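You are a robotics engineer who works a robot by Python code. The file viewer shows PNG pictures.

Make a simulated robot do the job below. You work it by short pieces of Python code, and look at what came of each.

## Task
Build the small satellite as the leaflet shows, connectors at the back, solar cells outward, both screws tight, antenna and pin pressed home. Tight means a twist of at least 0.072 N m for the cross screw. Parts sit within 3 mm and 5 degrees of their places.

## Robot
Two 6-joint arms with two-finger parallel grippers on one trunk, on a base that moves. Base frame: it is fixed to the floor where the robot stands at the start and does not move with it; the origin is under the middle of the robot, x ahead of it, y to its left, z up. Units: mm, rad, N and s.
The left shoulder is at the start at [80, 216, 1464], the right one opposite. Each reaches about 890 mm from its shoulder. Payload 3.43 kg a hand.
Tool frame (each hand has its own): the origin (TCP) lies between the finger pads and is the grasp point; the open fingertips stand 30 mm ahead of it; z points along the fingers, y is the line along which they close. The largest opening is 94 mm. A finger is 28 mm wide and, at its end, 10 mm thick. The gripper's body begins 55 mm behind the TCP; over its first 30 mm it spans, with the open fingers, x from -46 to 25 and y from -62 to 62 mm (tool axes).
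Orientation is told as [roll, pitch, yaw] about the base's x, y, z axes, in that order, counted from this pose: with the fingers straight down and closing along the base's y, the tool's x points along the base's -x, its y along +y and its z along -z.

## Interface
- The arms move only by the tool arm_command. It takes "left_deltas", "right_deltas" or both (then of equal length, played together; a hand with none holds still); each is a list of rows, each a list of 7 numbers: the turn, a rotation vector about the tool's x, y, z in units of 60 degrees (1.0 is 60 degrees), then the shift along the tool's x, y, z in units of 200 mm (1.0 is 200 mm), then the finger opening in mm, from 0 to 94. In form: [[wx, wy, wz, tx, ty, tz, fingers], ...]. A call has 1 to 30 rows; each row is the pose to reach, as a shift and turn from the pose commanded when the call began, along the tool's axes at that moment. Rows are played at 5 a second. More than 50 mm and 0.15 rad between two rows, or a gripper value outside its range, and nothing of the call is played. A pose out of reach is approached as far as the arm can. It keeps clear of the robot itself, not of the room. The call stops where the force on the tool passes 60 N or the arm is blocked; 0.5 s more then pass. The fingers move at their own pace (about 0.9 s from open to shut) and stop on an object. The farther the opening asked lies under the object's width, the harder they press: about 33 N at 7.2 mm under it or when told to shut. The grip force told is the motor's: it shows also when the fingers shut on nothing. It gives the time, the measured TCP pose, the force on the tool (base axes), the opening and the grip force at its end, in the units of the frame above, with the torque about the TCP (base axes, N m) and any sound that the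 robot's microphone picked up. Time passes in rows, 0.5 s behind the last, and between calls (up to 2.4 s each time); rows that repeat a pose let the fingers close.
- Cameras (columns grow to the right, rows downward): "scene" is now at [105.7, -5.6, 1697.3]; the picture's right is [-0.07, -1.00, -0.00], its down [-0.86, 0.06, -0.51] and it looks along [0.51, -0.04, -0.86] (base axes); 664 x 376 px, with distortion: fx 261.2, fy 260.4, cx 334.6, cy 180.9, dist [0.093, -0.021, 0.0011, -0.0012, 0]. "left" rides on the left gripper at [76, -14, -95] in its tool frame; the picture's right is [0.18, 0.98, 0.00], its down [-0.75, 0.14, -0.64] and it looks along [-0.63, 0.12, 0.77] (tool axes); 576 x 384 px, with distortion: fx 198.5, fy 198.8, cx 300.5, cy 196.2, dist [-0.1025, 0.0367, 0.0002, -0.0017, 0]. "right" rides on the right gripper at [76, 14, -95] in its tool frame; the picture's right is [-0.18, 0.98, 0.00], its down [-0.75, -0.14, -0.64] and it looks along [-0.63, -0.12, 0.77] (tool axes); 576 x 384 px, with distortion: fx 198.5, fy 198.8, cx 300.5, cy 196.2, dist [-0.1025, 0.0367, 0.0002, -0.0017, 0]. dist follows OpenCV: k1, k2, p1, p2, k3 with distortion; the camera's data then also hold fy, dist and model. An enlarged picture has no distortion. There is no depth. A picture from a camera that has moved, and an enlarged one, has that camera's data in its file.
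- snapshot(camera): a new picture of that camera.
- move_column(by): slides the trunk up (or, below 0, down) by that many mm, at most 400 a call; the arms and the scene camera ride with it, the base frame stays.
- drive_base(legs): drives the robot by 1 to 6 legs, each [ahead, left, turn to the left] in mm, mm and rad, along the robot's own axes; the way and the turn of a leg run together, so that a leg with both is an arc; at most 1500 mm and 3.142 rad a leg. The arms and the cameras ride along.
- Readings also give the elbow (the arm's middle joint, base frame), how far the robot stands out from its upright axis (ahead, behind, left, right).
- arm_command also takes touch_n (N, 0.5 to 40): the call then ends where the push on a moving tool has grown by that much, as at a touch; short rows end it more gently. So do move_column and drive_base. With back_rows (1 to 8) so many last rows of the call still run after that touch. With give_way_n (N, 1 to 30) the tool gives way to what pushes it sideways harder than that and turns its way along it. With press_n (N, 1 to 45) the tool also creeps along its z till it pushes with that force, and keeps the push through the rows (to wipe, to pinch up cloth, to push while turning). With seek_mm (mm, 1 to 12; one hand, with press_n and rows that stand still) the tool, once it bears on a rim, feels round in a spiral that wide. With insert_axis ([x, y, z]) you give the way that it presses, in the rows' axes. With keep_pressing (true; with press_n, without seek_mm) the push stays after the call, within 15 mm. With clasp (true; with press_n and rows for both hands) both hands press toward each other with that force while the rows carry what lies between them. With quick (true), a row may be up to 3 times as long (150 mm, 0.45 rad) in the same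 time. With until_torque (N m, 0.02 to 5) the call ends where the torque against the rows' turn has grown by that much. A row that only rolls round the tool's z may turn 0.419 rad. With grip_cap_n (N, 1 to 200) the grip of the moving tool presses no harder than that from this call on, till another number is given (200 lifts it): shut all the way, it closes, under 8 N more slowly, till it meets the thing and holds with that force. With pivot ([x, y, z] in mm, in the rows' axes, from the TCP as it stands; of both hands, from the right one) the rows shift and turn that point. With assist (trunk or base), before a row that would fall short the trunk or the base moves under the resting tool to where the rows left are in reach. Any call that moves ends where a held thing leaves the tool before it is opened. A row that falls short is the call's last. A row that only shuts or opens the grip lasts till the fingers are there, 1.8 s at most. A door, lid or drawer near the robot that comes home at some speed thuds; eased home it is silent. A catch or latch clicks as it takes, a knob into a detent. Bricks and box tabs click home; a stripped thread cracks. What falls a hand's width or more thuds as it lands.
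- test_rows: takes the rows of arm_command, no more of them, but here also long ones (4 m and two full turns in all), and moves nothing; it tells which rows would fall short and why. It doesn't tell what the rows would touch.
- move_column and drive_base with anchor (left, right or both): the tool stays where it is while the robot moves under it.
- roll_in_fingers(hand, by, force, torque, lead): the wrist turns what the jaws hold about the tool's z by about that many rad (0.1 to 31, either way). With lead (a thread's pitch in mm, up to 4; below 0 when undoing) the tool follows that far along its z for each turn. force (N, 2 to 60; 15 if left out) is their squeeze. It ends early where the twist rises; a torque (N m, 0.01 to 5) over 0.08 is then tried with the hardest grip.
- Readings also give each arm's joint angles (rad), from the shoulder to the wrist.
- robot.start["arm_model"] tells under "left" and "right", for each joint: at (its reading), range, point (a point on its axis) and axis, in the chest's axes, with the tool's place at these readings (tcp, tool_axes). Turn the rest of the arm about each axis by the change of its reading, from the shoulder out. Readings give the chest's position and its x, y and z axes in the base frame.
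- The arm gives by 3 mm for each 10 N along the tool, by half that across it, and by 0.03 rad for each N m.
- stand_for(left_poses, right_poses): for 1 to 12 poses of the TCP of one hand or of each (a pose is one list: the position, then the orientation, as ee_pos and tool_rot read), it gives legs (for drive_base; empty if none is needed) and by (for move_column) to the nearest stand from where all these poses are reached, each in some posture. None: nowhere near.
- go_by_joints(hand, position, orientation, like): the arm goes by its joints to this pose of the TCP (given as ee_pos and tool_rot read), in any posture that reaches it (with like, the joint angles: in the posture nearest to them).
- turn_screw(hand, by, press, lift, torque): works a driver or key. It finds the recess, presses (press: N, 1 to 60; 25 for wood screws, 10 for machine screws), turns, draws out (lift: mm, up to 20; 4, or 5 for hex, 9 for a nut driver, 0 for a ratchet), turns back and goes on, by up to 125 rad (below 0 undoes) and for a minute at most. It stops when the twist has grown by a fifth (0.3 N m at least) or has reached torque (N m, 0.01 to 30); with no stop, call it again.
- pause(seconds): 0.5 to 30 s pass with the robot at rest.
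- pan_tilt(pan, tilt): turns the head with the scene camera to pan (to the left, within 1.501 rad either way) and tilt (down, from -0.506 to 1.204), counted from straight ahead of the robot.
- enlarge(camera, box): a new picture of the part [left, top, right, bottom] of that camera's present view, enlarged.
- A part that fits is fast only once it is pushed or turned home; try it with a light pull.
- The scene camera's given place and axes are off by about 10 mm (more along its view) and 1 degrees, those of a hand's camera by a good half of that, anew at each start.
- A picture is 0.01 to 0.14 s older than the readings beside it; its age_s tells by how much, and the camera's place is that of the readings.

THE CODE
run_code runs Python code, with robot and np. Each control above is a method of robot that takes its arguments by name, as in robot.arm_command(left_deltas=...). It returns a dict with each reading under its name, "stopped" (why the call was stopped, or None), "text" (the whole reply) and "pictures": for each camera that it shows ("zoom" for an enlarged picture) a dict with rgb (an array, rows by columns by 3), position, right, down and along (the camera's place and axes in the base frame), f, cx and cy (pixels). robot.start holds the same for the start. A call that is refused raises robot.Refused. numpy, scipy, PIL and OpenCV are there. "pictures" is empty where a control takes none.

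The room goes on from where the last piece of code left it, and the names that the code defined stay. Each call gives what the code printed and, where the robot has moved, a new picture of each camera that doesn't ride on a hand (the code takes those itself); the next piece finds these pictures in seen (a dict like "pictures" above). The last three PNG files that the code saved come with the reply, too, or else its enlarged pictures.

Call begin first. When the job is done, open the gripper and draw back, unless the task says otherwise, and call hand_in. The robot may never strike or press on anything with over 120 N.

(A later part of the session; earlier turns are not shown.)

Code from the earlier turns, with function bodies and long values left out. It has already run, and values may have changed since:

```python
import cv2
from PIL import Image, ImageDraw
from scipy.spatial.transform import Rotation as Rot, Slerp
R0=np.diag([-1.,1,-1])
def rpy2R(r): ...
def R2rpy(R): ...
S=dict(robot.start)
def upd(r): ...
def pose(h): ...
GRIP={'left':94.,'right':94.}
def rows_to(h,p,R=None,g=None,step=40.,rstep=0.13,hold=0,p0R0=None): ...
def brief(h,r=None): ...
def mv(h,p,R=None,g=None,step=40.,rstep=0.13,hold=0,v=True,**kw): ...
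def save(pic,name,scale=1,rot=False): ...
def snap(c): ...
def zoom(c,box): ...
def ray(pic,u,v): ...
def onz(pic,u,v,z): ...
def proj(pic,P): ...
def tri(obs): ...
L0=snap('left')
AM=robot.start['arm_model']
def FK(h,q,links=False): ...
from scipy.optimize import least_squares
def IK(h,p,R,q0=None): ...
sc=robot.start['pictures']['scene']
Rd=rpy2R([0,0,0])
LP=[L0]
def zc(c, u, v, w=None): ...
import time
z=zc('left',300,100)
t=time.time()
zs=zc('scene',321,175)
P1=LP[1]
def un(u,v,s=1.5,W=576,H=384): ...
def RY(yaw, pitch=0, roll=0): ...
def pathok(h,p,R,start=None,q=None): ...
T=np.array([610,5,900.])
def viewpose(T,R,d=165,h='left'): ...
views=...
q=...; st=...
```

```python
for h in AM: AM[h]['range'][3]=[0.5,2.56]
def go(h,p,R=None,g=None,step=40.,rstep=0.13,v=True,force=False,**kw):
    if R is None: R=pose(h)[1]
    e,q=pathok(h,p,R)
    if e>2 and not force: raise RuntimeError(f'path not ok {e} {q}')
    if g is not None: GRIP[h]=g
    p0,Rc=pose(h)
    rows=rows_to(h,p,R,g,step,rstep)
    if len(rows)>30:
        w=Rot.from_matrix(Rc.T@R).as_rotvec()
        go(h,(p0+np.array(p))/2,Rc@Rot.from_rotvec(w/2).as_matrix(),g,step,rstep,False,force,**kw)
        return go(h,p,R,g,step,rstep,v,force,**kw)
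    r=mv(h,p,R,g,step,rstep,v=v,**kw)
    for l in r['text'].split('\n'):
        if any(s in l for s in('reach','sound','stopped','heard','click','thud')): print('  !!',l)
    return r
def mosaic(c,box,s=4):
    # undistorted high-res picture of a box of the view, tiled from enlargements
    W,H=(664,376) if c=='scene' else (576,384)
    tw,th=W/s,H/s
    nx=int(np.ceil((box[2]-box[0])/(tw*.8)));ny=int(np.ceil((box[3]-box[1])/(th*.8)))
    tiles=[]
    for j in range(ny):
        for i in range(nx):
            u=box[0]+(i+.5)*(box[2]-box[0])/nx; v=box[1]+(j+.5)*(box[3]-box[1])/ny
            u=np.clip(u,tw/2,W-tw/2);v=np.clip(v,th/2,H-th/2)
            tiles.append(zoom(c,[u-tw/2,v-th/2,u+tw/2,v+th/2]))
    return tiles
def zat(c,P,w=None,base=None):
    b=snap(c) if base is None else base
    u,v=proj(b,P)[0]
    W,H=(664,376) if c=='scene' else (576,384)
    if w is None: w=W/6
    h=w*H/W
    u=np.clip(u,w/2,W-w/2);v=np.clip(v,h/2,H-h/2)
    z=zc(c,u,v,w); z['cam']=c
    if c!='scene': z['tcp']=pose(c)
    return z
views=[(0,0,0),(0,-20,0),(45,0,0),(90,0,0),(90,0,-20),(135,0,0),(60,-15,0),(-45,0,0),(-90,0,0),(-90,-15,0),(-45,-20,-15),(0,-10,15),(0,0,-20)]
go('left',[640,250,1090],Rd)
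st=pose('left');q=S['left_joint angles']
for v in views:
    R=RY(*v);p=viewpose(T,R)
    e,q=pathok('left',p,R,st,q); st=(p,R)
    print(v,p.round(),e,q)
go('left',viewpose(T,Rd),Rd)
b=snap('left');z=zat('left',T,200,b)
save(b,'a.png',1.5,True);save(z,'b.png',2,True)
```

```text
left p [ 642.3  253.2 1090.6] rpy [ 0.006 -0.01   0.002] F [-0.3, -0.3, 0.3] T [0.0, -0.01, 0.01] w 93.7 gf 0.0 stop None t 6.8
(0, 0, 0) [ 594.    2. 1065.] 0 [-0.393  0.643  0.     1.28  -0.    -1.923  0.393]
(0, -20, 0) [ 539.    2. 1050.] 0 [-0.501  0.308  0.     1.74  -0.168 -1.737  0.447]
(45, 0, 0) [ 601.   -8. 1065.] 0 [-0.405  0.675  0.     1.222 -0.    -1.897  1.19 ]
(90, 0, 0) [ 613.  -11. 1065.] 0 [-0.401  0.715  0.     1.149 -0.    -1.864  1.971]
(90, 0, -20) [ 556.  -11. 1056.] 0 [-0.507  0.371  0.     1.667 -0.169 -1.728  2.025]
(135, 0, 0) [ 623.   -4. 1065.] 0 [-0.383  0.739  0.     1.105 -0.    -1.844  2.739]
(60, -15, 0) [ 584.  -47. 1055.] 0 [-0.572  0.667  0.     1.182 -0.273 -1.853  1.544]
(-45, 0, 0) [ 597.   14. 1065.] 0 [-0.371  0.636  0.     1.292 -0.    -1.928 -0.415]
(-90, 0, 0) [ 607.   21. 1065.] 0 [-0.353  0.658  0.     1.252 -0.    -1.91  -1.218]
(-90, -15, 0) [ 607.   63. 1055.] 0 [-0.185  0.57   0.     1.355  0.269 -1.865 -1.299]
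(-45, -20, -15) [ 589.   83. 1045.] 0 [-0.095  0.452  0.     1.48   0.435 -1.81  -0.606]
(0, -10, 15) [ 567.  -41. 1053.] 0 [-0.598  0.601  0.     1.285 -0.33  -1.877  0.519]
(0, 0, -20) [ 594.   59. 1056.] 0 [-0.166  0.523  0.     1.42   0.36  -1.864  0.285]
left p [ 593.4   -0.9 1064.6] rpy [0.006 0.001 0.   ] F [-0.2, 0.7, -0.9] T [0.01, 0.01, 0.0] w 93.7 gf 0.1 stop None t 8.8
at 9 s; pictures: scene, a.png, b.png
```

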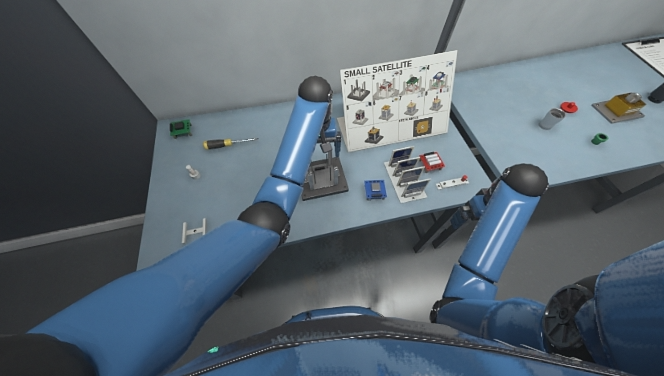

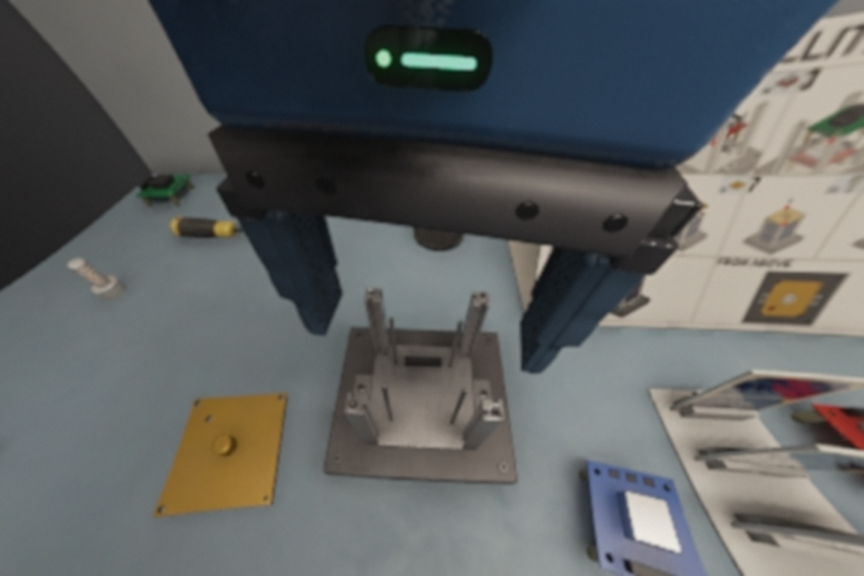

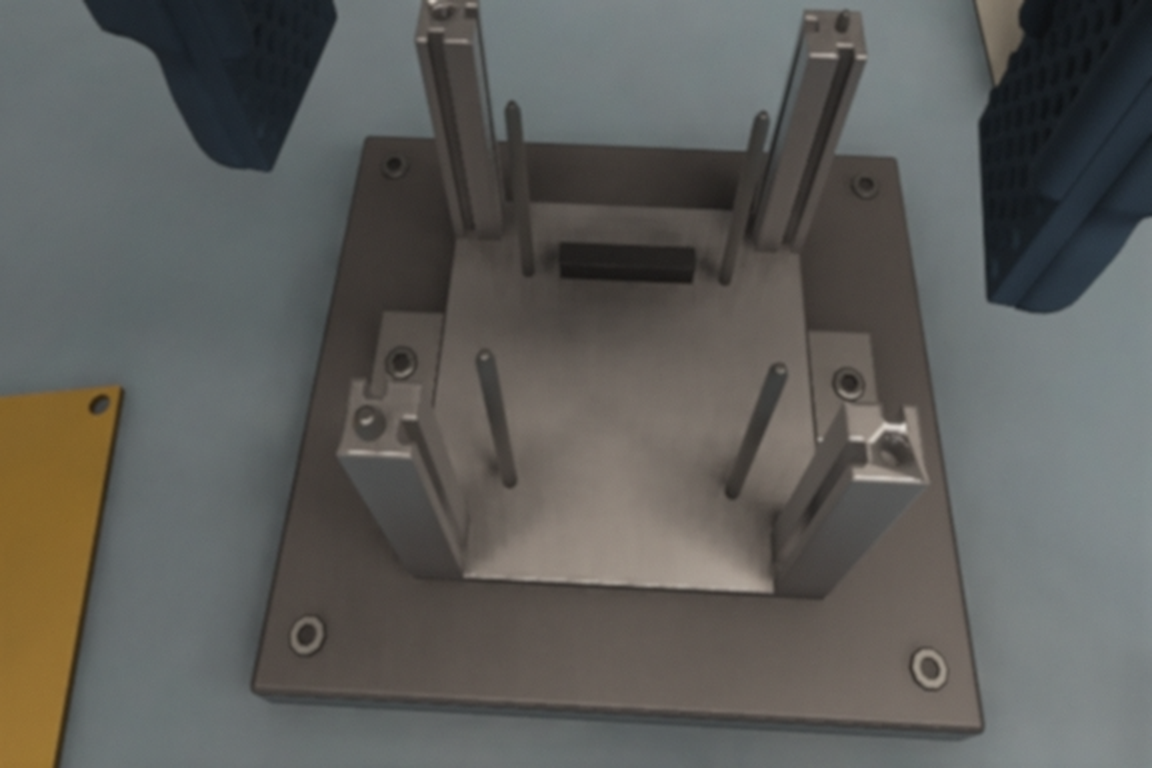

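```python
def un2(u,v,s=2,W=576,H=384): return un(u,v,s,W,H)
LM0={n:onz(z,*un2(*p),zz) for n,p,zz in [('sBL',(394,164),882),('sBR',(865,184),882),('sFL',(307,635),882),('sFR',(929,667),882),('sL',(400,361),888),('sR',(848,382),888)]}
for n in LM0: print(n,LM0[n])
def grab(c,pts,T=None,w=220):
    b=snap(c); d={'cam':c,'tcp':pose(c) if c!='scene' else None,'base':b,'q':S.get(c+'_joint angles'),'z':[]}
    if T is not None: d['wide']=zat(c,T,w,b)
    for P in pts: d['z'].append(zat(c,P,None,b))
    return d
cpts=[LM0[n]*0.8+0.2*np.array([610,5,950]) for n in('sBL','sBR','sFL','sFR')]
CV=[]
for v in views:
    R=RY(*v);p=viewpose(T,R)
    go('left',p,R,v=False); upd(robot.pause(seconds=0.5)); brief('left')
    CV.append(grab('left',cpts,np.array([610,5,915.])))
import pickle; pickle.dump(CV,open('cvl.pkl','wb'))
def sheet(ims,n,name):
    h=max(i.shape[0] for i in ims);w=max(i.shape[1] for i in ims)
    m=int(np.ceil(len(ims)/n));o=np.zeros((m*(h+2),n*(w+2),3),np.uint8)
    for k,i in enumerate(ims): o[k//n*(h+2):k//n*(h+2)+i.shape[0],k%n*(w+2):k%n*(w+2)+i.shape[1]]=i
    Image.fromarray(o).save(name)
sheet([cv2.resize(d['wide']['rgb'][::-1,::-1],None,fx=.6,fy=.6,interpolation=cv2.INTER_AREA) for d in CV],4,'a.png')
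```

```text
sBL [663.772  71.154 882.   ]
sBR [682.467 -65.268 882.   ]
sFL [545.597  54.28  882.   ]
sFR [565.017 -81.808 882.   ]
sL [606.271  50.624 888.   ]
sR [621.841 -61.331 888.   ]
left p [ 593.     2.  1064.5] rpy [-0.006  0.002  0.002] F [-0.1, 0.9, -0.3] T [-0.01, 0.01, 0.03] w 93.7 gf 0.0 stop None t 9.7
left p [ 539.1    1.1 1048.5] rpy [ 0.009 -0.347  0.001] F [-0.1, 0.0, -0.4] T [0.02, -0.01, 0.01] w 93.7 gf 0.0 stop None t 11.3
left p [ 600.1   -5.  1064.4] rpy [-0.005  0.005  0.782] F [-0.3, -0.3, -0.3] T [0.01, 0.04, 0.01] w 93.7 gf 0.1 stop None t 13.6
left p [ 615.3  -12.2 1065.1] rpy [ 0.001 -0.001  1.567] F [-0.5, -1.2, 0.9] T [0.01, 0.04, 0.0] w 93.7 gf 0.1 stop None t 15.8
left p [ 553.9  -10.5 1055.6] rpy [-0.347  0.001  1.57 ] F [0.9, -0.6, 1.3] T [-0.03, 0.01, -0.01] w 93.7 gf 0.2 stop None t 17.7
left p [ 625.6   -2.7 1063.4] rpy [-0.001  0.001  2.359] F [-0.2, -0.1, 0.6] T [-0.01, 0.0, -0.03] w 93.7 gf 0.0 stop None t 20.2
left p [ 581.9  -47.9 1056.4] rpy [ 0.004 -0.265  1.049] F [0.6, -0.4, 0.3] T [-0.01, 0.01, 0.0] w 93.7 gf 0.1 stop None t 23.4
left p [ 596.1   13.9 1064.7] rpy [-0.001 -0.008 -0.786] F [-0.3, -0.2, 0.1] T [-0.02, -0.01, 0.01] w 93.7 gf 0.1 stop None t 27.3
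left p [ 608.3   20.1 1067.1] rpy [-0.004  0.002 -1.571] F [0.1, -1.0, -0.5] T [0.0, 0.0, 0.01] w 93.7 gf 0.0 stop None t 29.5
left p [ 606.    65.3 1054.5] rpy [ 0.003 -0.26  -1.574] F [0.5, 1.2, 0.2] T [0.01, -0.03, -0.01] w 93.7 gf 0.1 stop None t 31.1
left p [ 588.9   81.2 1043.6] rpy [-0.26  -0.354 -0.788] F [0.2, 0.0, -0.1] T [0.01, 0.03, -0.04] w 93.7 gf 0.0 stop None t 33.3
left p [ 567.8  -41.3 1056.1] rpy [ 0.265 -0.176 -0.002] F [0.0, -0.8, -0.2] T [-0.02, -0.01, 0.01] w 93.7 gf 0.0 stop None t 36.1
left p [ 590.9   60.7 1057. ] rpy [-0.353  0.005  0.006] F [-0.3, 0.6, -0.5] T [-0.01, 0.04, 0.01] w 93.7 gf 0.1 stop None t 38.1
at 38 s; pictures: scene, a.png
```

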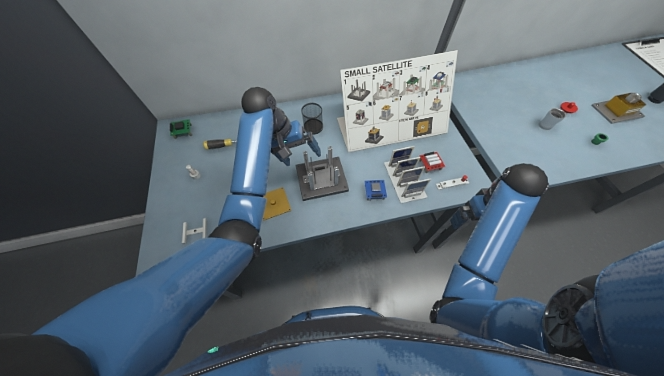

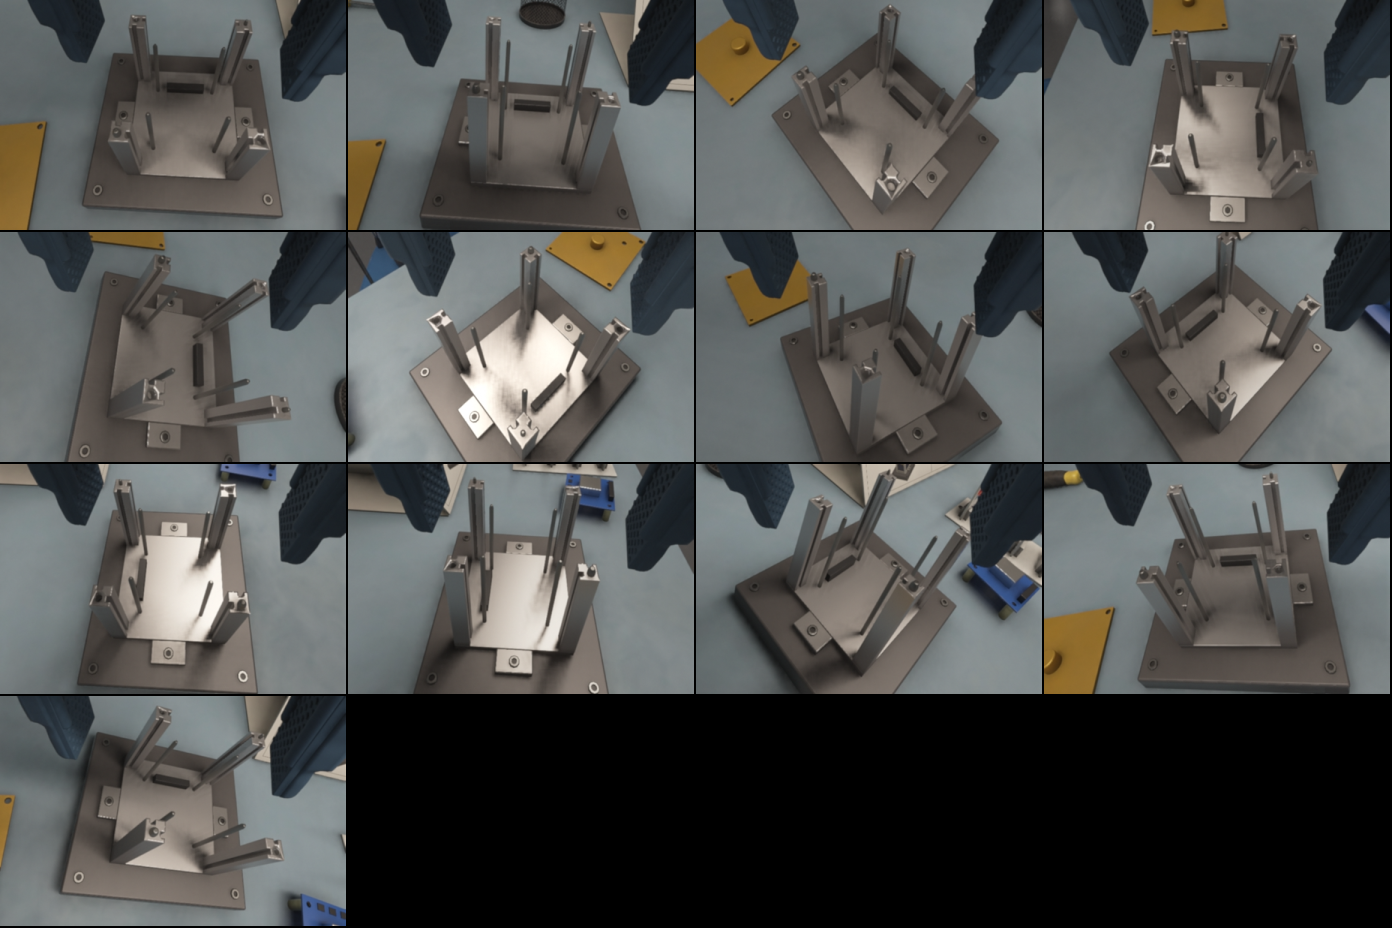

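```python
def ortho(pic,C,half,res=0.1,ax=None):
    # plane picture around C; picture up = ax[0] (default +x), picture left = ax[1] (default +y)
    a,b=(np.array([1.,0,0]),np.array([0,1.,0])) if ax is None else ax
    hx,hy=(half,half) if np.isscalar(half) else half
    n=int(round(2*hx/res))+1; m=int(round(2*hy/res))+1
    I,J=np.mgrid[0:n,0:m]
    P=np.array(C)+(hx-I[...,None]*res)*a+(hy-J[...,None]*res)*b
    if 'dist' in pic: uv=proj(pic,P.reshape(-1,3)).reshape(n,m,2)
    else:
        Q=(P-pic['position'])@np.array([pic['right'],pic['down'],pic['along']]).T
        uv=np.stack([Q[...,0]/Q[...,2]*pic['f']+pic['cx'],Q[...,1]/Q[...,2]*pic['f']+pic['cy']],-1)
    return cv2.remap(pic['rgb'],uv[...,0].astype(np.float32),uv[...,1].astype(np.float32),cv2.INTER_CUBIC)
def inside(pic,P,m=15):
    u,v=proj(pic,P)[0];H,W=pic['rgb'].shape[:2]
    return min(u,W-u,v,H-v)-m
def best(d,P,m=35):
    c=[(inside(z,P,m),i) for i,z in enumerate(d['z'])]
    if c and max(c)[0]>0: return d['z'][max(c)[1]]
    if 'wide' in d and inside(d['wide'],P,10)>0: return d['wide']
    return None
names=list(LM0)
ims=[]
for n in names:
    for d in CV:
        p=best(d,LM0[n])
        ims.append(ortho(p,LM0[n],13,0.25) if p is not None else np.zeros((105,105,3),np.uint8))
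sheet(ims,13,'a.png')
```

```text
at 38 s; pictures: a.png
```

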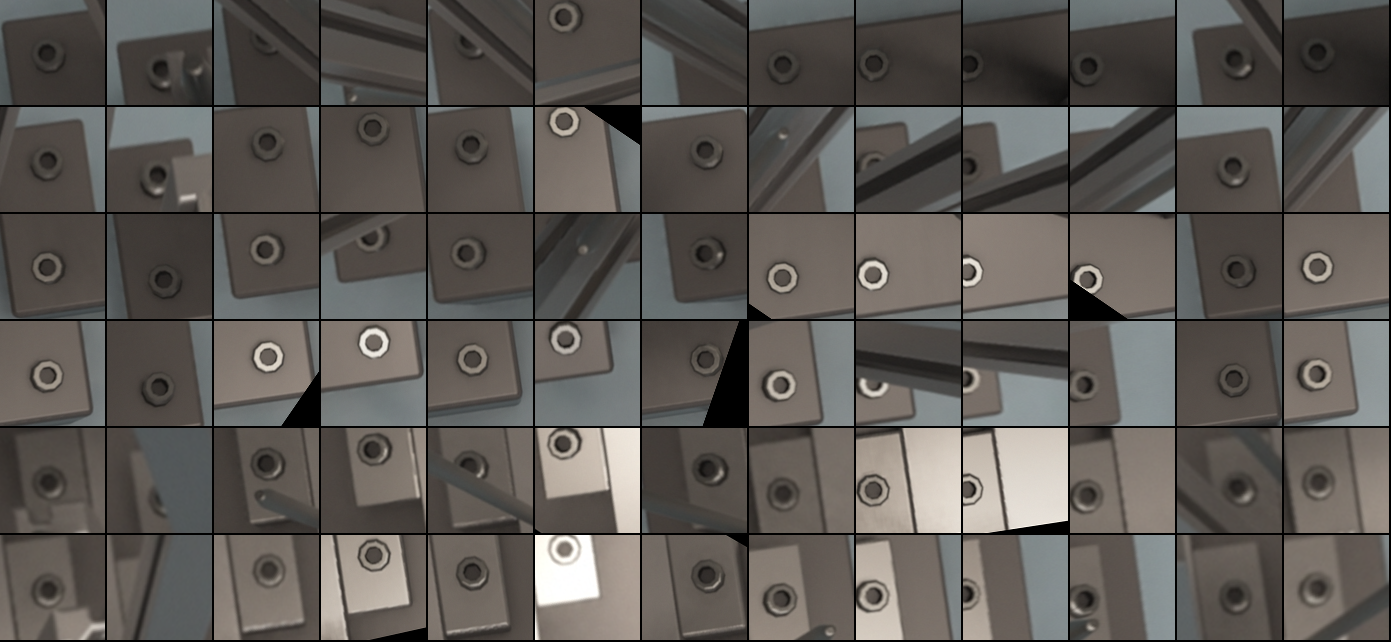

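```python
from scipy import ndimage as ndi
def circfit(img,c,r,pol=1,span=None,it=3,ch=None):
    g=img.astype(float).mean(2) if ch is None else img.astype(float)@np.array(ch)
    g=ndi.gaussian_filter(g,1.0); c=np.array(c,float)
    if span is None: span=.45*r
    th=np.linspace(0,2*np.pi,48,endpoint=False)
    for k in range(it):
        rr=np.linspace(r-span,r+span,41)
        X=c[0]+np.cos(th)[:,None]*rr;Y=c[1]+np.sin(th)[:,None]*rr
        v=ndi.map_coordinates(g,[Y,X],order=1); dv=np.gradient(v,axis=1)
        dv=np.abs(dv) if pol==0 else pol*dv
        i=dv.argmax(1); px=X[np.arange(48),i];py=Y[np.arange(48),i]
        s=least_squares(lambda x:np.hypot(px-x[0],py-x[1])-x[2],[*c,r],loss='soft_l1',f_scale=.7)
        c=s.x[:2]
    return c,s.x[2],np.median(np.abs(s.fun))
def findring(img,c0,r,search):
    g=ndi.gaussian_filter(np.log(img.astype(float).mean(2)+10),1.0)
    n=int(r*1.6)+1;Y,X=np.mgrid[-n:n+1,-n:n+1];d=np.hypot(X,Y)
    k=((d>r*1.1)&(d<r*1.55))/((d>r*1.1)&(d<r*1.55)).sum()-(d<r*.9)/(d<r*.9).sum()
    m=cv2.filter2D(g,-1,k);Y,X=np.mgrid[:g.shape[0],:g.shape[1]]
    m[np.hypot(X-c0[0],Y-c0[1])>search]=-9
    j,i=np.unravel_index(m.argmax(),m.shape);return np.array([i,j],float),m.max()
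offs=[(47,55),(52,67),(54,36),(53,22),(44,39),(29,16),(64,40),(33,64),(18,62),(7,59),(17,66),(58,58),(34,53)]
vis={'sBL':[0,5,7,8,9,10,11,12],'sBR':[0,2,3,4,5,6,11],'sFL':[0,1,2,4,6,7,8,9,11,12],'sFR':[0,1,2,3,4,5,6,7,10,11,12],'sL':[0,2,3,5,6,7,8,9,10,12],'sR':[0,2,3,4,6,7,8,9,11]}
OBS=[];ims=[]
for n in names:
    for k,d in enumerate(CV):
        if k not in vis[n]: ims.append(np.zeros((101,101,3),np.uint8));continue
        C=LM0[n]+np.array([(52-offs[k][1])*.25,(52-offs[k][0])*.25,0])
        p=best(d,C); im=ortho(p,C,5,0.1)
        c,sc_=findring(im,(50,50),20,15); c,r,e=circfit(im,c,20)
        P=C+np.array([(50-c[1])*.1,(50-c[0])*.1,0])
        OBS.append((k,n,p,proj(p,P)[0]))
        cv2.circle(im,(int(c[0]*16),int(c[1]*16)),int(r*16),(255,0,0),1,cv2.LINE_AA,4);ims.append(im)
sheet(ims,13,'a.png')
XN={'left':np.array([76,-14,-95.]),'right':np.array([76,14,-95.])}
def camR(p): return np.array([p['right'],p['down'],p['along']]).T
def corr(p,x):
    # correct a picture's pose by mount error x (rotation vector, shift) in camera axes
    Rc=camR(p);U,_,Vt=np.linalg.svd(Rc);Rc=U@Vt
    Rn=Rc@Rot.from_rotvec(x[:3]).as_matrix();o=dict(p)
    o['position']=np.array(p['position'])+Rc@x[3:];o['right'],o['down'],o['along']=Rn.T
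    return o
def pj(p,P):
    Q=(np.array(P)-p['position'])@camR(p);return np.stack([Q[...,0]/Q[...,2]*p['f']+p['cx'],Q[...,1]/Q[...,2]*p['f']+p['cy']],-1)
def res(x):
    o=[]
    for k,n,p,uv in OBS:
        P=x[6+3*names.index(n):][:3];pc=corr(p,x[:6])
        o+=list((pj(pc,P)-uv)/p['f']*np.linalg.norm(P-pc['position']))
    return np.array(o)
s=least_squares(res,np.r_[np.zeros(6),np.concatenate([LM0[n] for n in names])],x_scale=np.r_[[.003]*3,np.ones(21)])
print(s.x[:6]*[1e3,1e3,1e3,1,1,1],s.x[6:].reshape(-1,3),s.fun.std())
rr=s.fun.reshape(-1,2)
for k in range(13): 
    m=np.array([o[0]==k for o in OBS]);print(k,rr[m].mean(0),rr[m].std(0))
for d in CV[:4]:
    p,R=d['tcp'];print(R.T@(d['base']['position']-p),R.T@d['base']['along'])
```

```text
Traceback (most recent call last):
  File "code14", line 31, in <module>
    p=best(d,C); im=ortho(p,C,5,0.1)
                    ~~~~~^^^^^^^^^^^
  File "code13", line 9, in ortho
    if 'dist' in pic: uv=proj(pic,P.reshape(-1,3)).reshape(n,m,2)
       ^^^^^^^^^^^^^
TypeError: argument of type 'NoneType' is not iterable
at 38 s; pictures: none, as the robot has not moved
```

```python
OBS=[];ims=[]
for n in names:
    for k,d in enumerate(CV):
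        C=LM0[n]+np.array([(52-offs[k][1])*.25,(52-offs[k][0])*.25,0])
        p=best(d,C,25)
        if k not in vis[n] or p is None: ims.append(np.zeros((101,101,3),np.uint8));continue
        im=ortho(p,C,5,0.1)
        c,sc_=findring(im,(50,50),20,15); c,r,e=circfit(im,c,20)
        P=C+np.array([(50-c[1])*.1,(50-c[0])*.1,0])
        OBS.append((k,n,p,proj(p,P)[0]))
        cv2.circle(im,(int(c[0]*16),int(c[1]*16)),int(r*16),(255,0,0),1,cv2.LINE_AA,4);ims.append(im)
sheet(ims,13,'a.png')
XN={'left':np.array([76,-14,-95.]),'right':np.array([76,14,-95.])}
def camR(p): return np.array([p['right'],p['down'],p['along']]).T
def corr(p,x):
    Rc=camR(p);U,_,Vt=np.linalg.svd(Rc);Rc=U@Vt
    Rn=Rc@Rot.from_rotvec(x[:3]).as_matrix();o=dict(p)
    o['position']=np.array(p['position'])+Rc@x[3:];o['right'],o['down'],o['along']=Rn.T
    return o
def pj(p,P):
    Q=(np.array(P)-p['position'])@camR(p);return np.stack([Q[...,0]/Q[...,2]*p['f']+p['cx'],Q[...,1]/Q[...,2]*p['f']+p['cy']],-1)
def res(x):
    o=[]
    for k,n,p,uv in OBS:
        P=x[6+3*names.index(n):][:3];pc=corr(p,x[:6])
        o+=list((pj(pc,P)-uv)/p['f']*np.linalg.norm(P-pc['position']))
    return np.array(o)
s=least_squares(res,np.r_[np.zeros(6),np.concatenate([LM0[n] for n in names])],x_scale=np.r_[[.003]*3,np.ones(21)])
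print(s.x[:6]*[1e3,1e3,1e3,1,1,1],s.x[6:].reshape(-1,3),s.fun.std())
rr=s.fun.reshape(-1,2)
for k in range(13): 
    m=np.array([o[0]==k for o in OBS]);print(k,rr[m].mean(0),rr[m].std(0))
for d in CV[:6]:
    p,R=d['tcp'];print(R.T@(d['base']['position']-p),R.T@d['base']['along'],R.T@d['base']['right'])
```

```text
[  5.1   -14.739  -1.95    9.302  14.668 -32.159] [[676.159  88.249 868.937]
 [698.442 -71.962 867.906]
 [538.605  69.574 868.923]
 [560.288 -90.516 868.33 ]
 [609.176  64.531 874.17 ]
 [626.983 -67.026 874.063]] 0.7186715592696665
0 [-0.346 -0.189] [0.231 0.112]
1 [ 1.508 -0.487] [0.379 0.215]
2 [ 0.723 -0.177] [0.172 0.28 ]
3 [-0.095  1.624] [0.335 0.459]
4 [-0.477 -0.985] [0.04  0.246]
5 [0.058 0.141] [0.44  0.345]
6 [-0.855  0.64 ] [0.333 0.202]
7 [0.137 0.816] [0.149 0.173]
8 [1.029 0.246] [0.208 0.086]
9 [0.174 0.166] [0.071 0.267]
10 [-0.032 -0.232] [0.15  0.335]
11 [-0.468 -1.218] [0.496 0.227]
12 [-0.259 -0.624] [0.36  0.237]
[ 74.717 -14.816 -94.064] [-0.631  0.12   0.766] [ 0.184  0.983 -0.003]
[ 74.87  -14.744 -94.843] [-0.631  0.115  0.767] [0.184 0.983 0.004]
[ 76.371 -14.591 -94.748] [-0.633  0.116  0.766] [0.184 0.983 0.003]
[ 77.955 -13.502 -93.992] [-0.632  0.119  0.766] [ 0.183  0.983 -0.002]
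[ 76.208 -14.227 -93.562] [-0.631  0.12   0.766] [ 0.185  0.983 -0.001]
[ 77.    -14.659 -96.108] [-0.631  0.119  0.766] [ 0.185  0.983 -0.   ]
at 38 s; pictures: a.png
```

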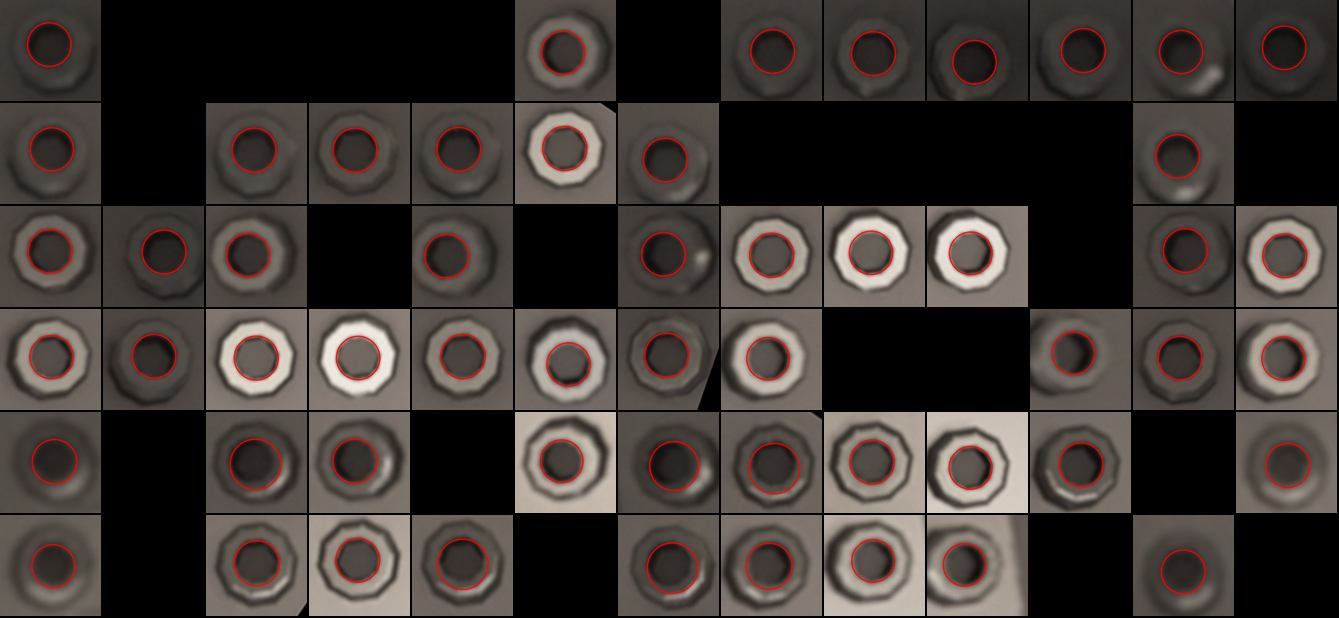

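```python
CMD={h:pose(h) for h in('left','right')}
LOG={'left':[],'right':[]}
def resync(h): CMD[h]=pose(h);LOG[h].clear()
def go(h,p=None,R=None,g=None,step=40.,rstep=0.13,v=True,force=False,hold=0,d=None,check=True,**kw):
    p0,Rc=CMD[h]
    if R is None: R=Rc
    if p is None: p=p0
    p=np.array(p,float)
    if d is not None: p=p+np.array(d,float)
    if check:
        e,q=pathok(h,p,R,CMD[h])
        if e>2 and not force: raise RuntimeError(f'path not ok {e} {q}')
    if g is not None: GRIP[h]=g
    rows=rows_to(h,p,R,g,step,rstep,hold,CMD[h])
    if len(rows)>30:
        w=Rot.from_matrix(Rc.T@R).as_rotvec()
        r=go(h,(p0+p)/2,Rc@Rot.from_rotvec(w/2).as_matrix(),g,step,rstep,False,force,**kw)
        if r['stopped']: 
            if v: brief(h)
            return r
        return go(h,p,R,g,step,rstep,v,force,hold,**kw)
    r=upd(robot.arm_command(**{h+'_deltas':rows},**kw))
    extra=notes(r)
    if r['stopped'] or 'out of reach' in r['text'] or 'press_n' in kw or 'give_way_n' in kw: resync(h)
    else:
        CMD[h]=(p,R); pm,Rm=pose(h); LOG[h].append(np.r_[pm-p,Rot.from_matrix(Rm@R.T).as_rotvec()*1e3])
    if v: brief(h)
    return r
STD=('t:','left_','right_','trunk travel','robot x','stands out','chest ','head pan','left joints allow','right joints allow')
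def notes(r):
    ex=[l for l in r['text'].split('\n') if not l.startswith(STD)]
    for l in ex: print('  !!',l)
    return ex
CV2=[]
tv=[(594,2,1065),(594,2,1110),(640,2,1110),(640,80,1110),(594,80,1060),(540,60,1040),(540,-60,1040),(594,-80,1060),(640,-60,1090),(600,0,1040),(594,2,1065)]
for p in tv:
    go('left',p,Rd,v=False,hold=2)
    d=grab('left',cpts,np.array([610,5,915.]));d['cmd']=CMD['left'];d['fk']=FK('left',S['left_joint angles']);CV2.append(d)
    print(p,LOG['left'][-1],d['base']['position']-(np.array(p)+Rd@XN['left']),d['fk'][0]-p,S['chest position'])
```

```text
(594, 2, 1065) [ 3.1    0.4   -3.7    5.003  2.995 -2.007] [ 3.2 -0.8 -4.3] [ 3.197  0.197 -3.486] [0.8, 1.0, 1462.2]
Traceback (most recent call last):
  File "code16", line 38, in <module>
    go('left',p,Rd,v=False,hold=2)
    ~~^^^^^^^^^^^^^^^^^^^^^^^^^^^^
  File "code16", line 13, in go
    if e>2 and not force: raise RuntimeError(f'path not ok {e} {q}')
                          ^^^^^^^^^^^^^^^^^^^^^^^^^^^^^^^^^^^^^^^^^^
RuntimeError: path not ok 9.0 [-0.396  0.683  0.     1.337 -0.001 -2.007  0.396]
at 39 s; pictures: scene, 143_zoom.png, 144_zoom.png, 145_zoom.png
```

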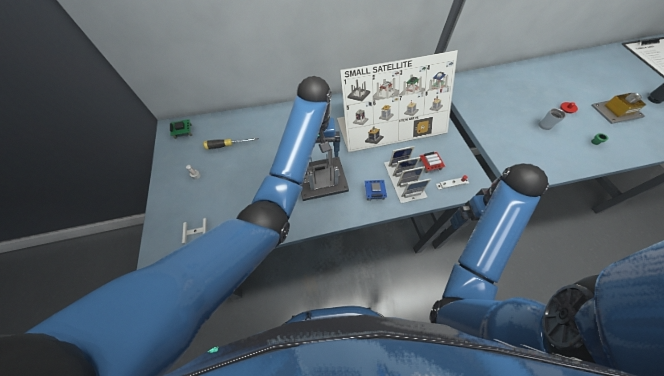

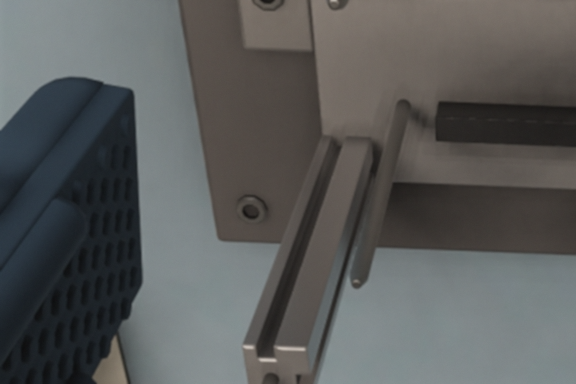

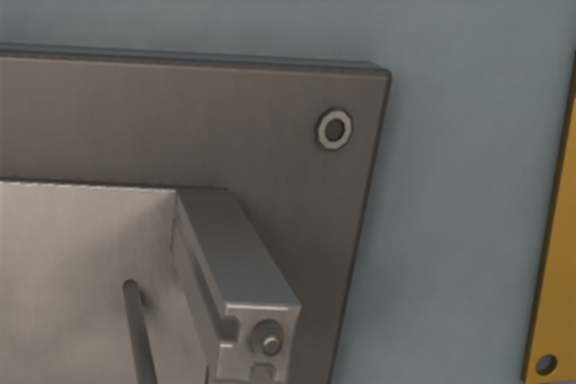

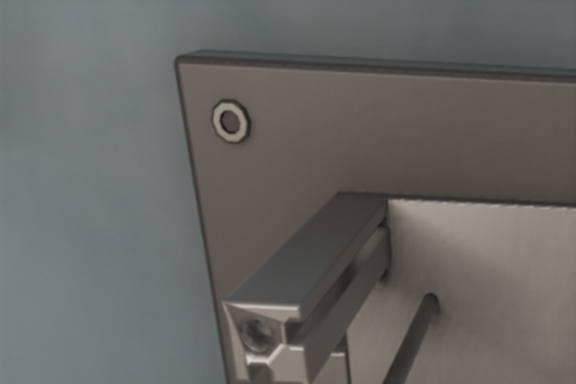

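```python
tv=[(594,2,1090),(650,2,1115),(660,80,1105),(594,80,1060),(540,60,1035),(540,-60,1040),(594,-80,1060),(630,-60,1090),(600,0,1040),(594,2,1065)]
for p in tv:
    try: go('left',p,Rd,v=False,hold=2)
    except RuntimeError as e: print(p,e);continue
    d=grab('left',cpts,np.array([610,5,915.]));d['cmd']=CMD['left'];d['fk']=FK('left',S['left_joint angles']);CV2.append(d)
    print(p,LOG['left'][-1],d['base']['position']-(np.array(p)+Rd@XN['left']),d['fk'][0]-p,S['chest position'])
x0=s.x[:6].copy();LM1={n:s.x[6+3*i:9+3*i].copy() for i,n in enumerate(names)}
ims=[]
for n in names:
    for d in CV2:
        p=best(d,LM0[n],25)
        ims.append(ortho(p,LM0[n],13,0.25) if p is not None else np.zeros((105,105,3),np.uint8))
sheet(ims,len(CV2),'a.png')
```

```text
(594, 2, 1090) [ 1.8    1.3   -2.7    3.002  1.997 -2.003] [ 3.7  1.4 -1.5] [ 3.052  1.506 -3.814] [0.8, 0.3, 1462.2]
(650, 2, 1115) [ 2.7   -1.    -1.6    3.002  1.997 -2.003] [ 2.7 -0.6 -2.9] [ 3.388  0.066 -2.712] [0.6, 0.3, 1462.2]
(660, 80, 1105) [ 3.1   -1.5   -4.9    3.002  1.997 -2.003] [ 4.5 -2.7 -5.1] [ 4.44  -1.773 -4.925] [0.9, 0.0, 1462.8]
(594, 80, 1060) [ 4.5   -3.    -2.8    3.002  1.997 -2.003] [ 5.2 -3.6 -2.7] [ 4.946 -2.696 -2.439] [1.3, 0.0, 1462.8]
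(540, 60, 1035) [ 3.8   -3.6    0.3    3.002  1.997 -2.003] [ 4.7 -4.4 -1.2] [ 4.499 -3.47  -0.883] [1.2, 0.2, 1462.8]
(540, -60, 1040) [ 1.4   -1.2   -2.1    3.002  1.997 -2.003] [ 2.  -2.8 -3.2] [ 0.585 -2.484 -2.179] [1.1, 0.2, 1463.4]
(594, -80, 1060) [ 0.4    0.6   -1.3    3.002  1.997 -2.003] [-0.3 -1.4 -2.9] [-0.338  0.625 -2.611] [-0.5, 0.8, 1462.2]
(630, -60, 1090) [ 1.8   -1.5   -2.9    3.002  1.997 -2.003] [ 2.4 -3.2 -5.7] [ 2.465 -1.682 -2.583] [-0.1, -0.9, 1463.6]
(600, 0, 1040) [ 3.3    0.6   -8.1    3.002  1.997 -2.003] [ 2.9  0.7 -8.7] [ 1.769 -0.266 -6.91 ] [0.4, -1.0, 1463.6]
(594, 2, 1065) [ 1.5    1.4   -7.2    3.002  1.997 -2.003] [ 2.2 -0.6 -8.5] [ 1.562  0.847 -6.315] [-0.2, -0.7, 1463.6]
at 51 s; pictures: scene, a.png
```

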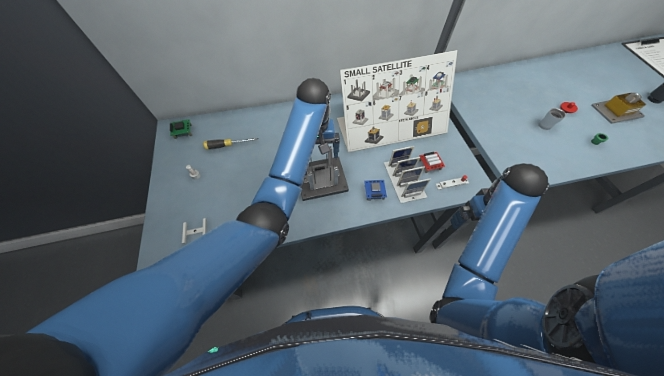

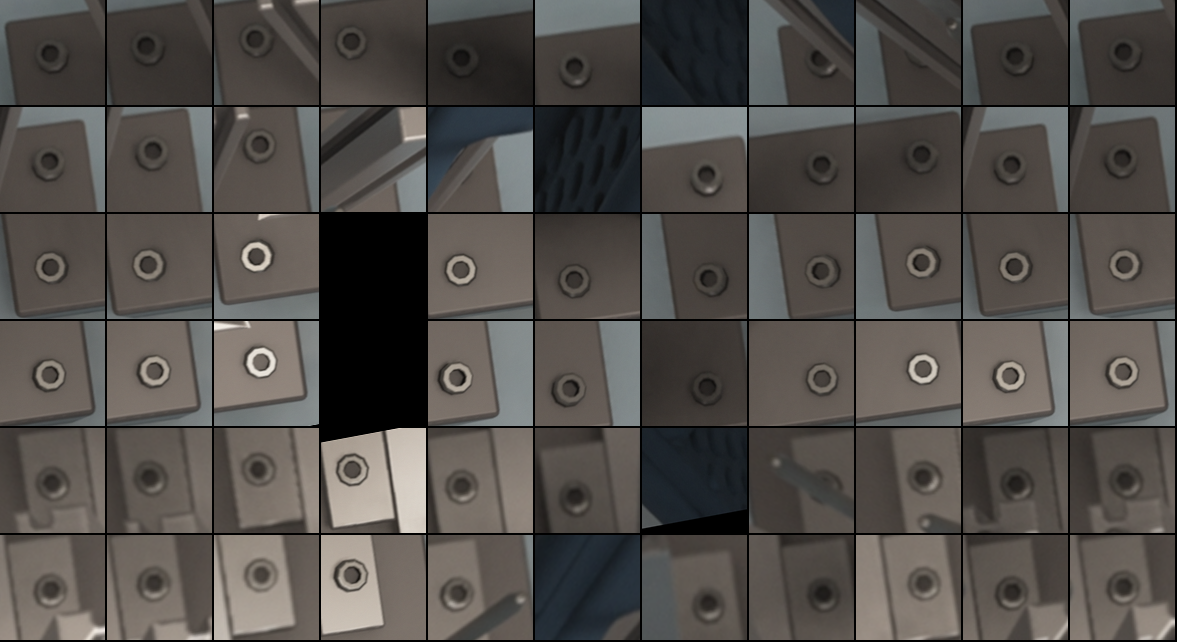

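```python
offs2=[(50,55),(44,48),(44,42),(32,42),(32,56),(38,67),(66,68),(72,60),(66,48),(50,57),(54,52)]
vis2={'sBL':[0,1,2,3,4,5,9,10],'sBR':[0,1,2,6,7,8,9,10],'sFL':[0,1,2,4,5,6,7,8,9,10],'sFR':[0,1,2,4,5,6,7,8,9,10],'sL':[0,1,2,3,4,5,8,9,10],'sR':[0,1,2,3,4,6,7,8,9,10]}
OBS=[o for o in OBS if o[0]<13]
for n in names:
    for k,d in enumerate(CV2):
        C=LM0[n]+np.array([(52-offs2[k][1])*.25,(52-offs2[k][0])*.25,0])
        p=best(d,C,25)
        if k not in vis2[n] or p is None: continue
        im=ortho(p,C,5,0.1)
        c,sc_=findring(im,(50,50),20,15); c,r,e=circfit(im,c,20)
        P=C+np.array([(50-c[1])*.1,(50-c[0])*.1,0])
        OBS.append((k+13,n,p,proj(p,P)[0]))
ALL=CV+CV2
s=least_squares(res,np.r_[np.zeros(6),np.concatenate([LM0[n] for n in names])],x_scale=np.r_[[.003]*3,np.ones(21)])
print(s.x[:6]*[1e3,1e3,1e3,1,1,1],s.x[6:].reshape(-1,3),s.fun.std())
rr=s.fun.reshape(-1,2)
for k in range(len(ALL)): 
    m=np.array([o[0]==k for o in OBS]);print(k,rr[m].mean(0),rr[m].std(0))
# same with TCP readings / FK as the pose source
Rcam={h:None for h in CMD}
Rcam['left']=Rot.from_matrix([d['tcp'][1].T@camR(d['base']) for d in ALL]).mean().as_matrix()
print(Rcam['left'].T, np.mean([d['tcp'][1].T@(d['base']['position']-d['tcp'][0]) for d in ALL],0))
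def withpose(p,tp,h='left'):
    o=dict(p);o['position']=tp[0]+tp[1]@XN[h];o['right'],o['down'],o['along']=(tp[1]@Rcam[h]).T;return o
O0=OBS
OBS=[(k,n,withpose(p,ALL[k]['tcp']),uv) for k,n,p,uv in O0]
s2=least_squares(res,s.x,x_scale=np.r_[[.003]*3,np.ones(21)])
print('tcp',s2.x[:6]*[1e3,1e3,1e3,1,1,1],s2.x[6:].reshape(-1,3),s2.fun.std())
OBS=O0
for d in CV2[:2]: print([ (z['position'],z['along']) for z in [d['base']]+d['z'][:2]])
```

```text
[ 6.161 -9.842 -6.858  7.638  4.439 -3.971] [[669.338  80.55  872.074]
 [690.509 -63.995 870.741]
 [545.106  62.728 871.459]
 [565.613 -81.605 871.614]
 [608.918  58.677 876.648]
 [625.72  -60.043 876.766]] 0.7882512152216953
0 [-0.425 -0.192] [0.22  0.111]
1 [ 1.355 -0.813] [0.264 0.065]
2 [ 0.433 -0.525] [0.122 0.186]
3 [-0.068  1.74 ] [0.294 0.508]
4 [-0.773 -1.108] [0.114 0.114]
5 [0.264 0.282] [0.423 0.31 ]
6 [-0.833  0.42 ] [0.236 0.137]
7 [-0.031  0.597] [0.202 0.12 ]
8 [0.889 0.254] [0.251 0.097]
9 [0.117 0.369] [0.087 0.176]
10 [-0.043 -0.354] [0.058 0.365]
11 [-0.562 -1.61 ] [0.405 0.33 ]
12 [-0.694 -0.343] [0.313 0.238]
13 [0.268 0.03 ] [0.199 0.09 ]
14 [-0.917 -1.291] [0.289 0.248]
15 [-0.792  0.084] [0.21  0.155]
16 [-0.306  0.849] [0.095 0.07 ]
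17 [-0.071  0.841] [0.167 0.219]
18 [ 0.199 -0.555] [0.132 0.12 ]
19 [ 0.105 -0.482] [0.385 0.129]
20 [1.011 1.241] [0.182 0.163]
21 [1.051 1.476] [0.454 0.131]
22 [-0.276 -0.004] [0.295 0.152]
23 [ 1.286 -0.748] [0.283 0.272]
[[ 0.184  0.983  0.   ]
 [-0.754  0.142 -0.642]
 [-0.631  0.118  0.767]] [ 75.659 -14.477 -94.088]
tcp [  2.644  -5.087 -10.086   6.615   2.267  -2.875] [[668.688  81.153 870.652]
 [690.128 -62.832 870.925]
 [544.399  62.813 870.813]
 [565.732 -81.187 870.523]
 [608.219  59.107 875.612]
 [625.762 -59.264 876.033]] 0.7997713653514177
[(array([ 521.2,  -12.8, 1155.7]), array([ 0.629,  0.12 , -0.768])), (array([ 521.2,  -12.8, 1155.7]), array([ 0.629,  0.12 , -0.768])), (array([ 521.2,  -12.8, 1155.7]), array([ 0.629,  0.12 , -0.768]))]
[(array([ 521.7,  -10.6, 1183.5]), array([ 0.63 ,  0.119, -0.768])), (array([ 521.7,  -10.6, 1183.5]), array([ 0.63 ,  0.119, -0.768])), (array([ 521.7,  -10.6, 1183.5]), array([ 0.63 ,  0.119, -0.768]))]
at 51 s; pictures: none, as the robot has not moved
```

```python
XC={'left':s.x[:6].copy()}
FM={'sBL':[63,73,0],'sBR':[63,-73,0],'sFL':[-63,73,0],'sFR':[-63,-73,0],'sL':[0,60,5],'sR':[0,-60,5]}
FM={k:np.array(v,float) for k,v in FM.items()}
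FO=np.array([617.5,-0.6,871.5]);FY=np.radians(8.2)
def Rz(a): return Rot.from_euler('z',a).as_matrix()
def F2B(P): return FO+np.array(P,float)@Rz(FY).T
def B2F(P): return (np.array(P,float)-FO)@Rz(FY)
def shift(p,x,C=None):
    # move a picture's pose by rotation x[:3] (about C, base axes) and shift x[3:]
    C=np.array(p['position']) if C is None else C
    Rr=Rot.from_rotvec(x[:3]).as_matrix();o=dict(p)
    o['position']=C+Rr@(np.array(p['position'])-C)+x[3:];o['right'],o['down'],o['along']=(Rr@camR(p)).T;return o
def fitview(obs,sr=.002,sp=1.0,so=.1):
    # obs: (pic (mount-corrected), uv, P base)
    def f(x):
        o=[]
        for p,uv,P in obs:
            q=shift(p,x);o+=list((pj(q,P)-uv)/p['f']*np.linalg.norm(P-q['position'])/so)
        return np.r_[o,x[:3]/sr,x[3:]/sp]
    s=least_squares(f,np.zeros(6),x_scale=[.003]*3+[1]*3,loss='soft_l1',f_scale=2)
    return s.x,s.fun[:-6]*so
for k,d in enumerate(ALL):
    x,e=fitview([(corr(p,XC['left']),uv,F2B(FM[n])) for kk,n,p,uv in OBS if kk==k])
    d['x']=x;print(k,x*[1e3,1e3,1e3,1,1,1],len(e)//2,e.std().round(2))
def fixp(d,p): return shift(corr(p,XC[d['cam']]),d.get('x',np.zeros(6)))
def FAX(): return (Rz(FY)[:,0],Rz(FY)[:,1])
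def forth(d,Pf,half,res):
    P=F2B(Pf);c=[fixp(d,z) for z in d['z']]
    c=[z for z in c if inside(z,P,20)>0]
    p=max(c,key=lambda z:inside(z,P)) if c else fixp(d,d['wide'])
    return ortho(p,P,half,res,FAX()),p
ims=[]
for Pf in ([43,43,103],[43,-43,103],[-43,43,103],[-43,-43,103]):
    for k in (0,2,3,5,7,8,15,22):
        ims.append(forth(ALL[k],Pf,16,.2)[0])
sheet(ims,8,'a.png')
sheet([ortho(fixp(ALL[k],ALL[k]['wide']),F2B([0,0,2]),85,.25,FAX()) for k in (0,8)],2,'b.png')
```

```text
0 [-0.444  0.196  2.774 -0.259 -0.588  0.6  ] 6 0.07
1 [ 0.216  0.669  1.164 -1.11   0.676  0.501] 2 0.01
2 [ 1.448  2.114  1.796  0.124 -0.687  0.096] 5 0.09
3 [-1.086 -0.27   1.567 -0.085  1.599 -0.129] 4 0.09
4 [-1.322 -0.358  2.336  0.761 -0.498  0.29 ] 4 0.08
5 [-1.748  0.375  2.472 -0.212  0.694 -0.601] 4 0.14
6 [-0.633 -0.168  3.133  0.929 -0.263  0.802] 5 0.09
7 [ 0.682  0.709  1.95   0.185 -0.447  1.18 ] 5 0.12
8 [ 1.735 -0.634  2.098  0.416 -0.412  0.618] 4 0.09
9 [ 2.186  0.879  2.73  -0.015 -0.46   0.931] 4 0.15
10 [-2.25  -0.195  2.206 -0.718  0.596 -0.394] 3 0.15
11 [ 0.568  0.491  1.88  -1.23  -1.17   0.077] 5 0.07
12 [-0.255  0.221  1.899 -0.706 -0.483  1.376] 4 0.11
13 [-0.491 -0.087  1.905 -0.354  0.154  0.848] 6 0.1
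14 [-0.141  1.25   0.555 -0.158 -1.    -1.342] 6 0.11
15 [-1.821  0.586  1.907  0.271 -0.098  0.631] 6 0.12
16 [ 0.73  -1.158  0.97   0.302 -0.364  0.001] 3 0.06
17 [ 0.532  0.583  2.224  0.462 -0.302  0.592] 5 0.17
18 [ 0.117  0.835  1.247 -0.42  -0.125 -0.261] 4 0.06
19 [ 0.286 -0.028  0.678 -1.176 -0.379  1.321] 4 0.07
20 [ 0.895 -0.898  2.229  0.301  0.436  1.292] 4 0.05
21 [ 0.441 -0.436  1.23   0.422  0.513  2.469] 5 0.1
22 [-0.088  0.731  3.708 -0.035 -0.629  0.814] 6 0.11
23 [ 0.703  0.227  0.684 -1.109  0.719  0.872] 6 0.08
at 51 s; pictures: a.png, b.png
```

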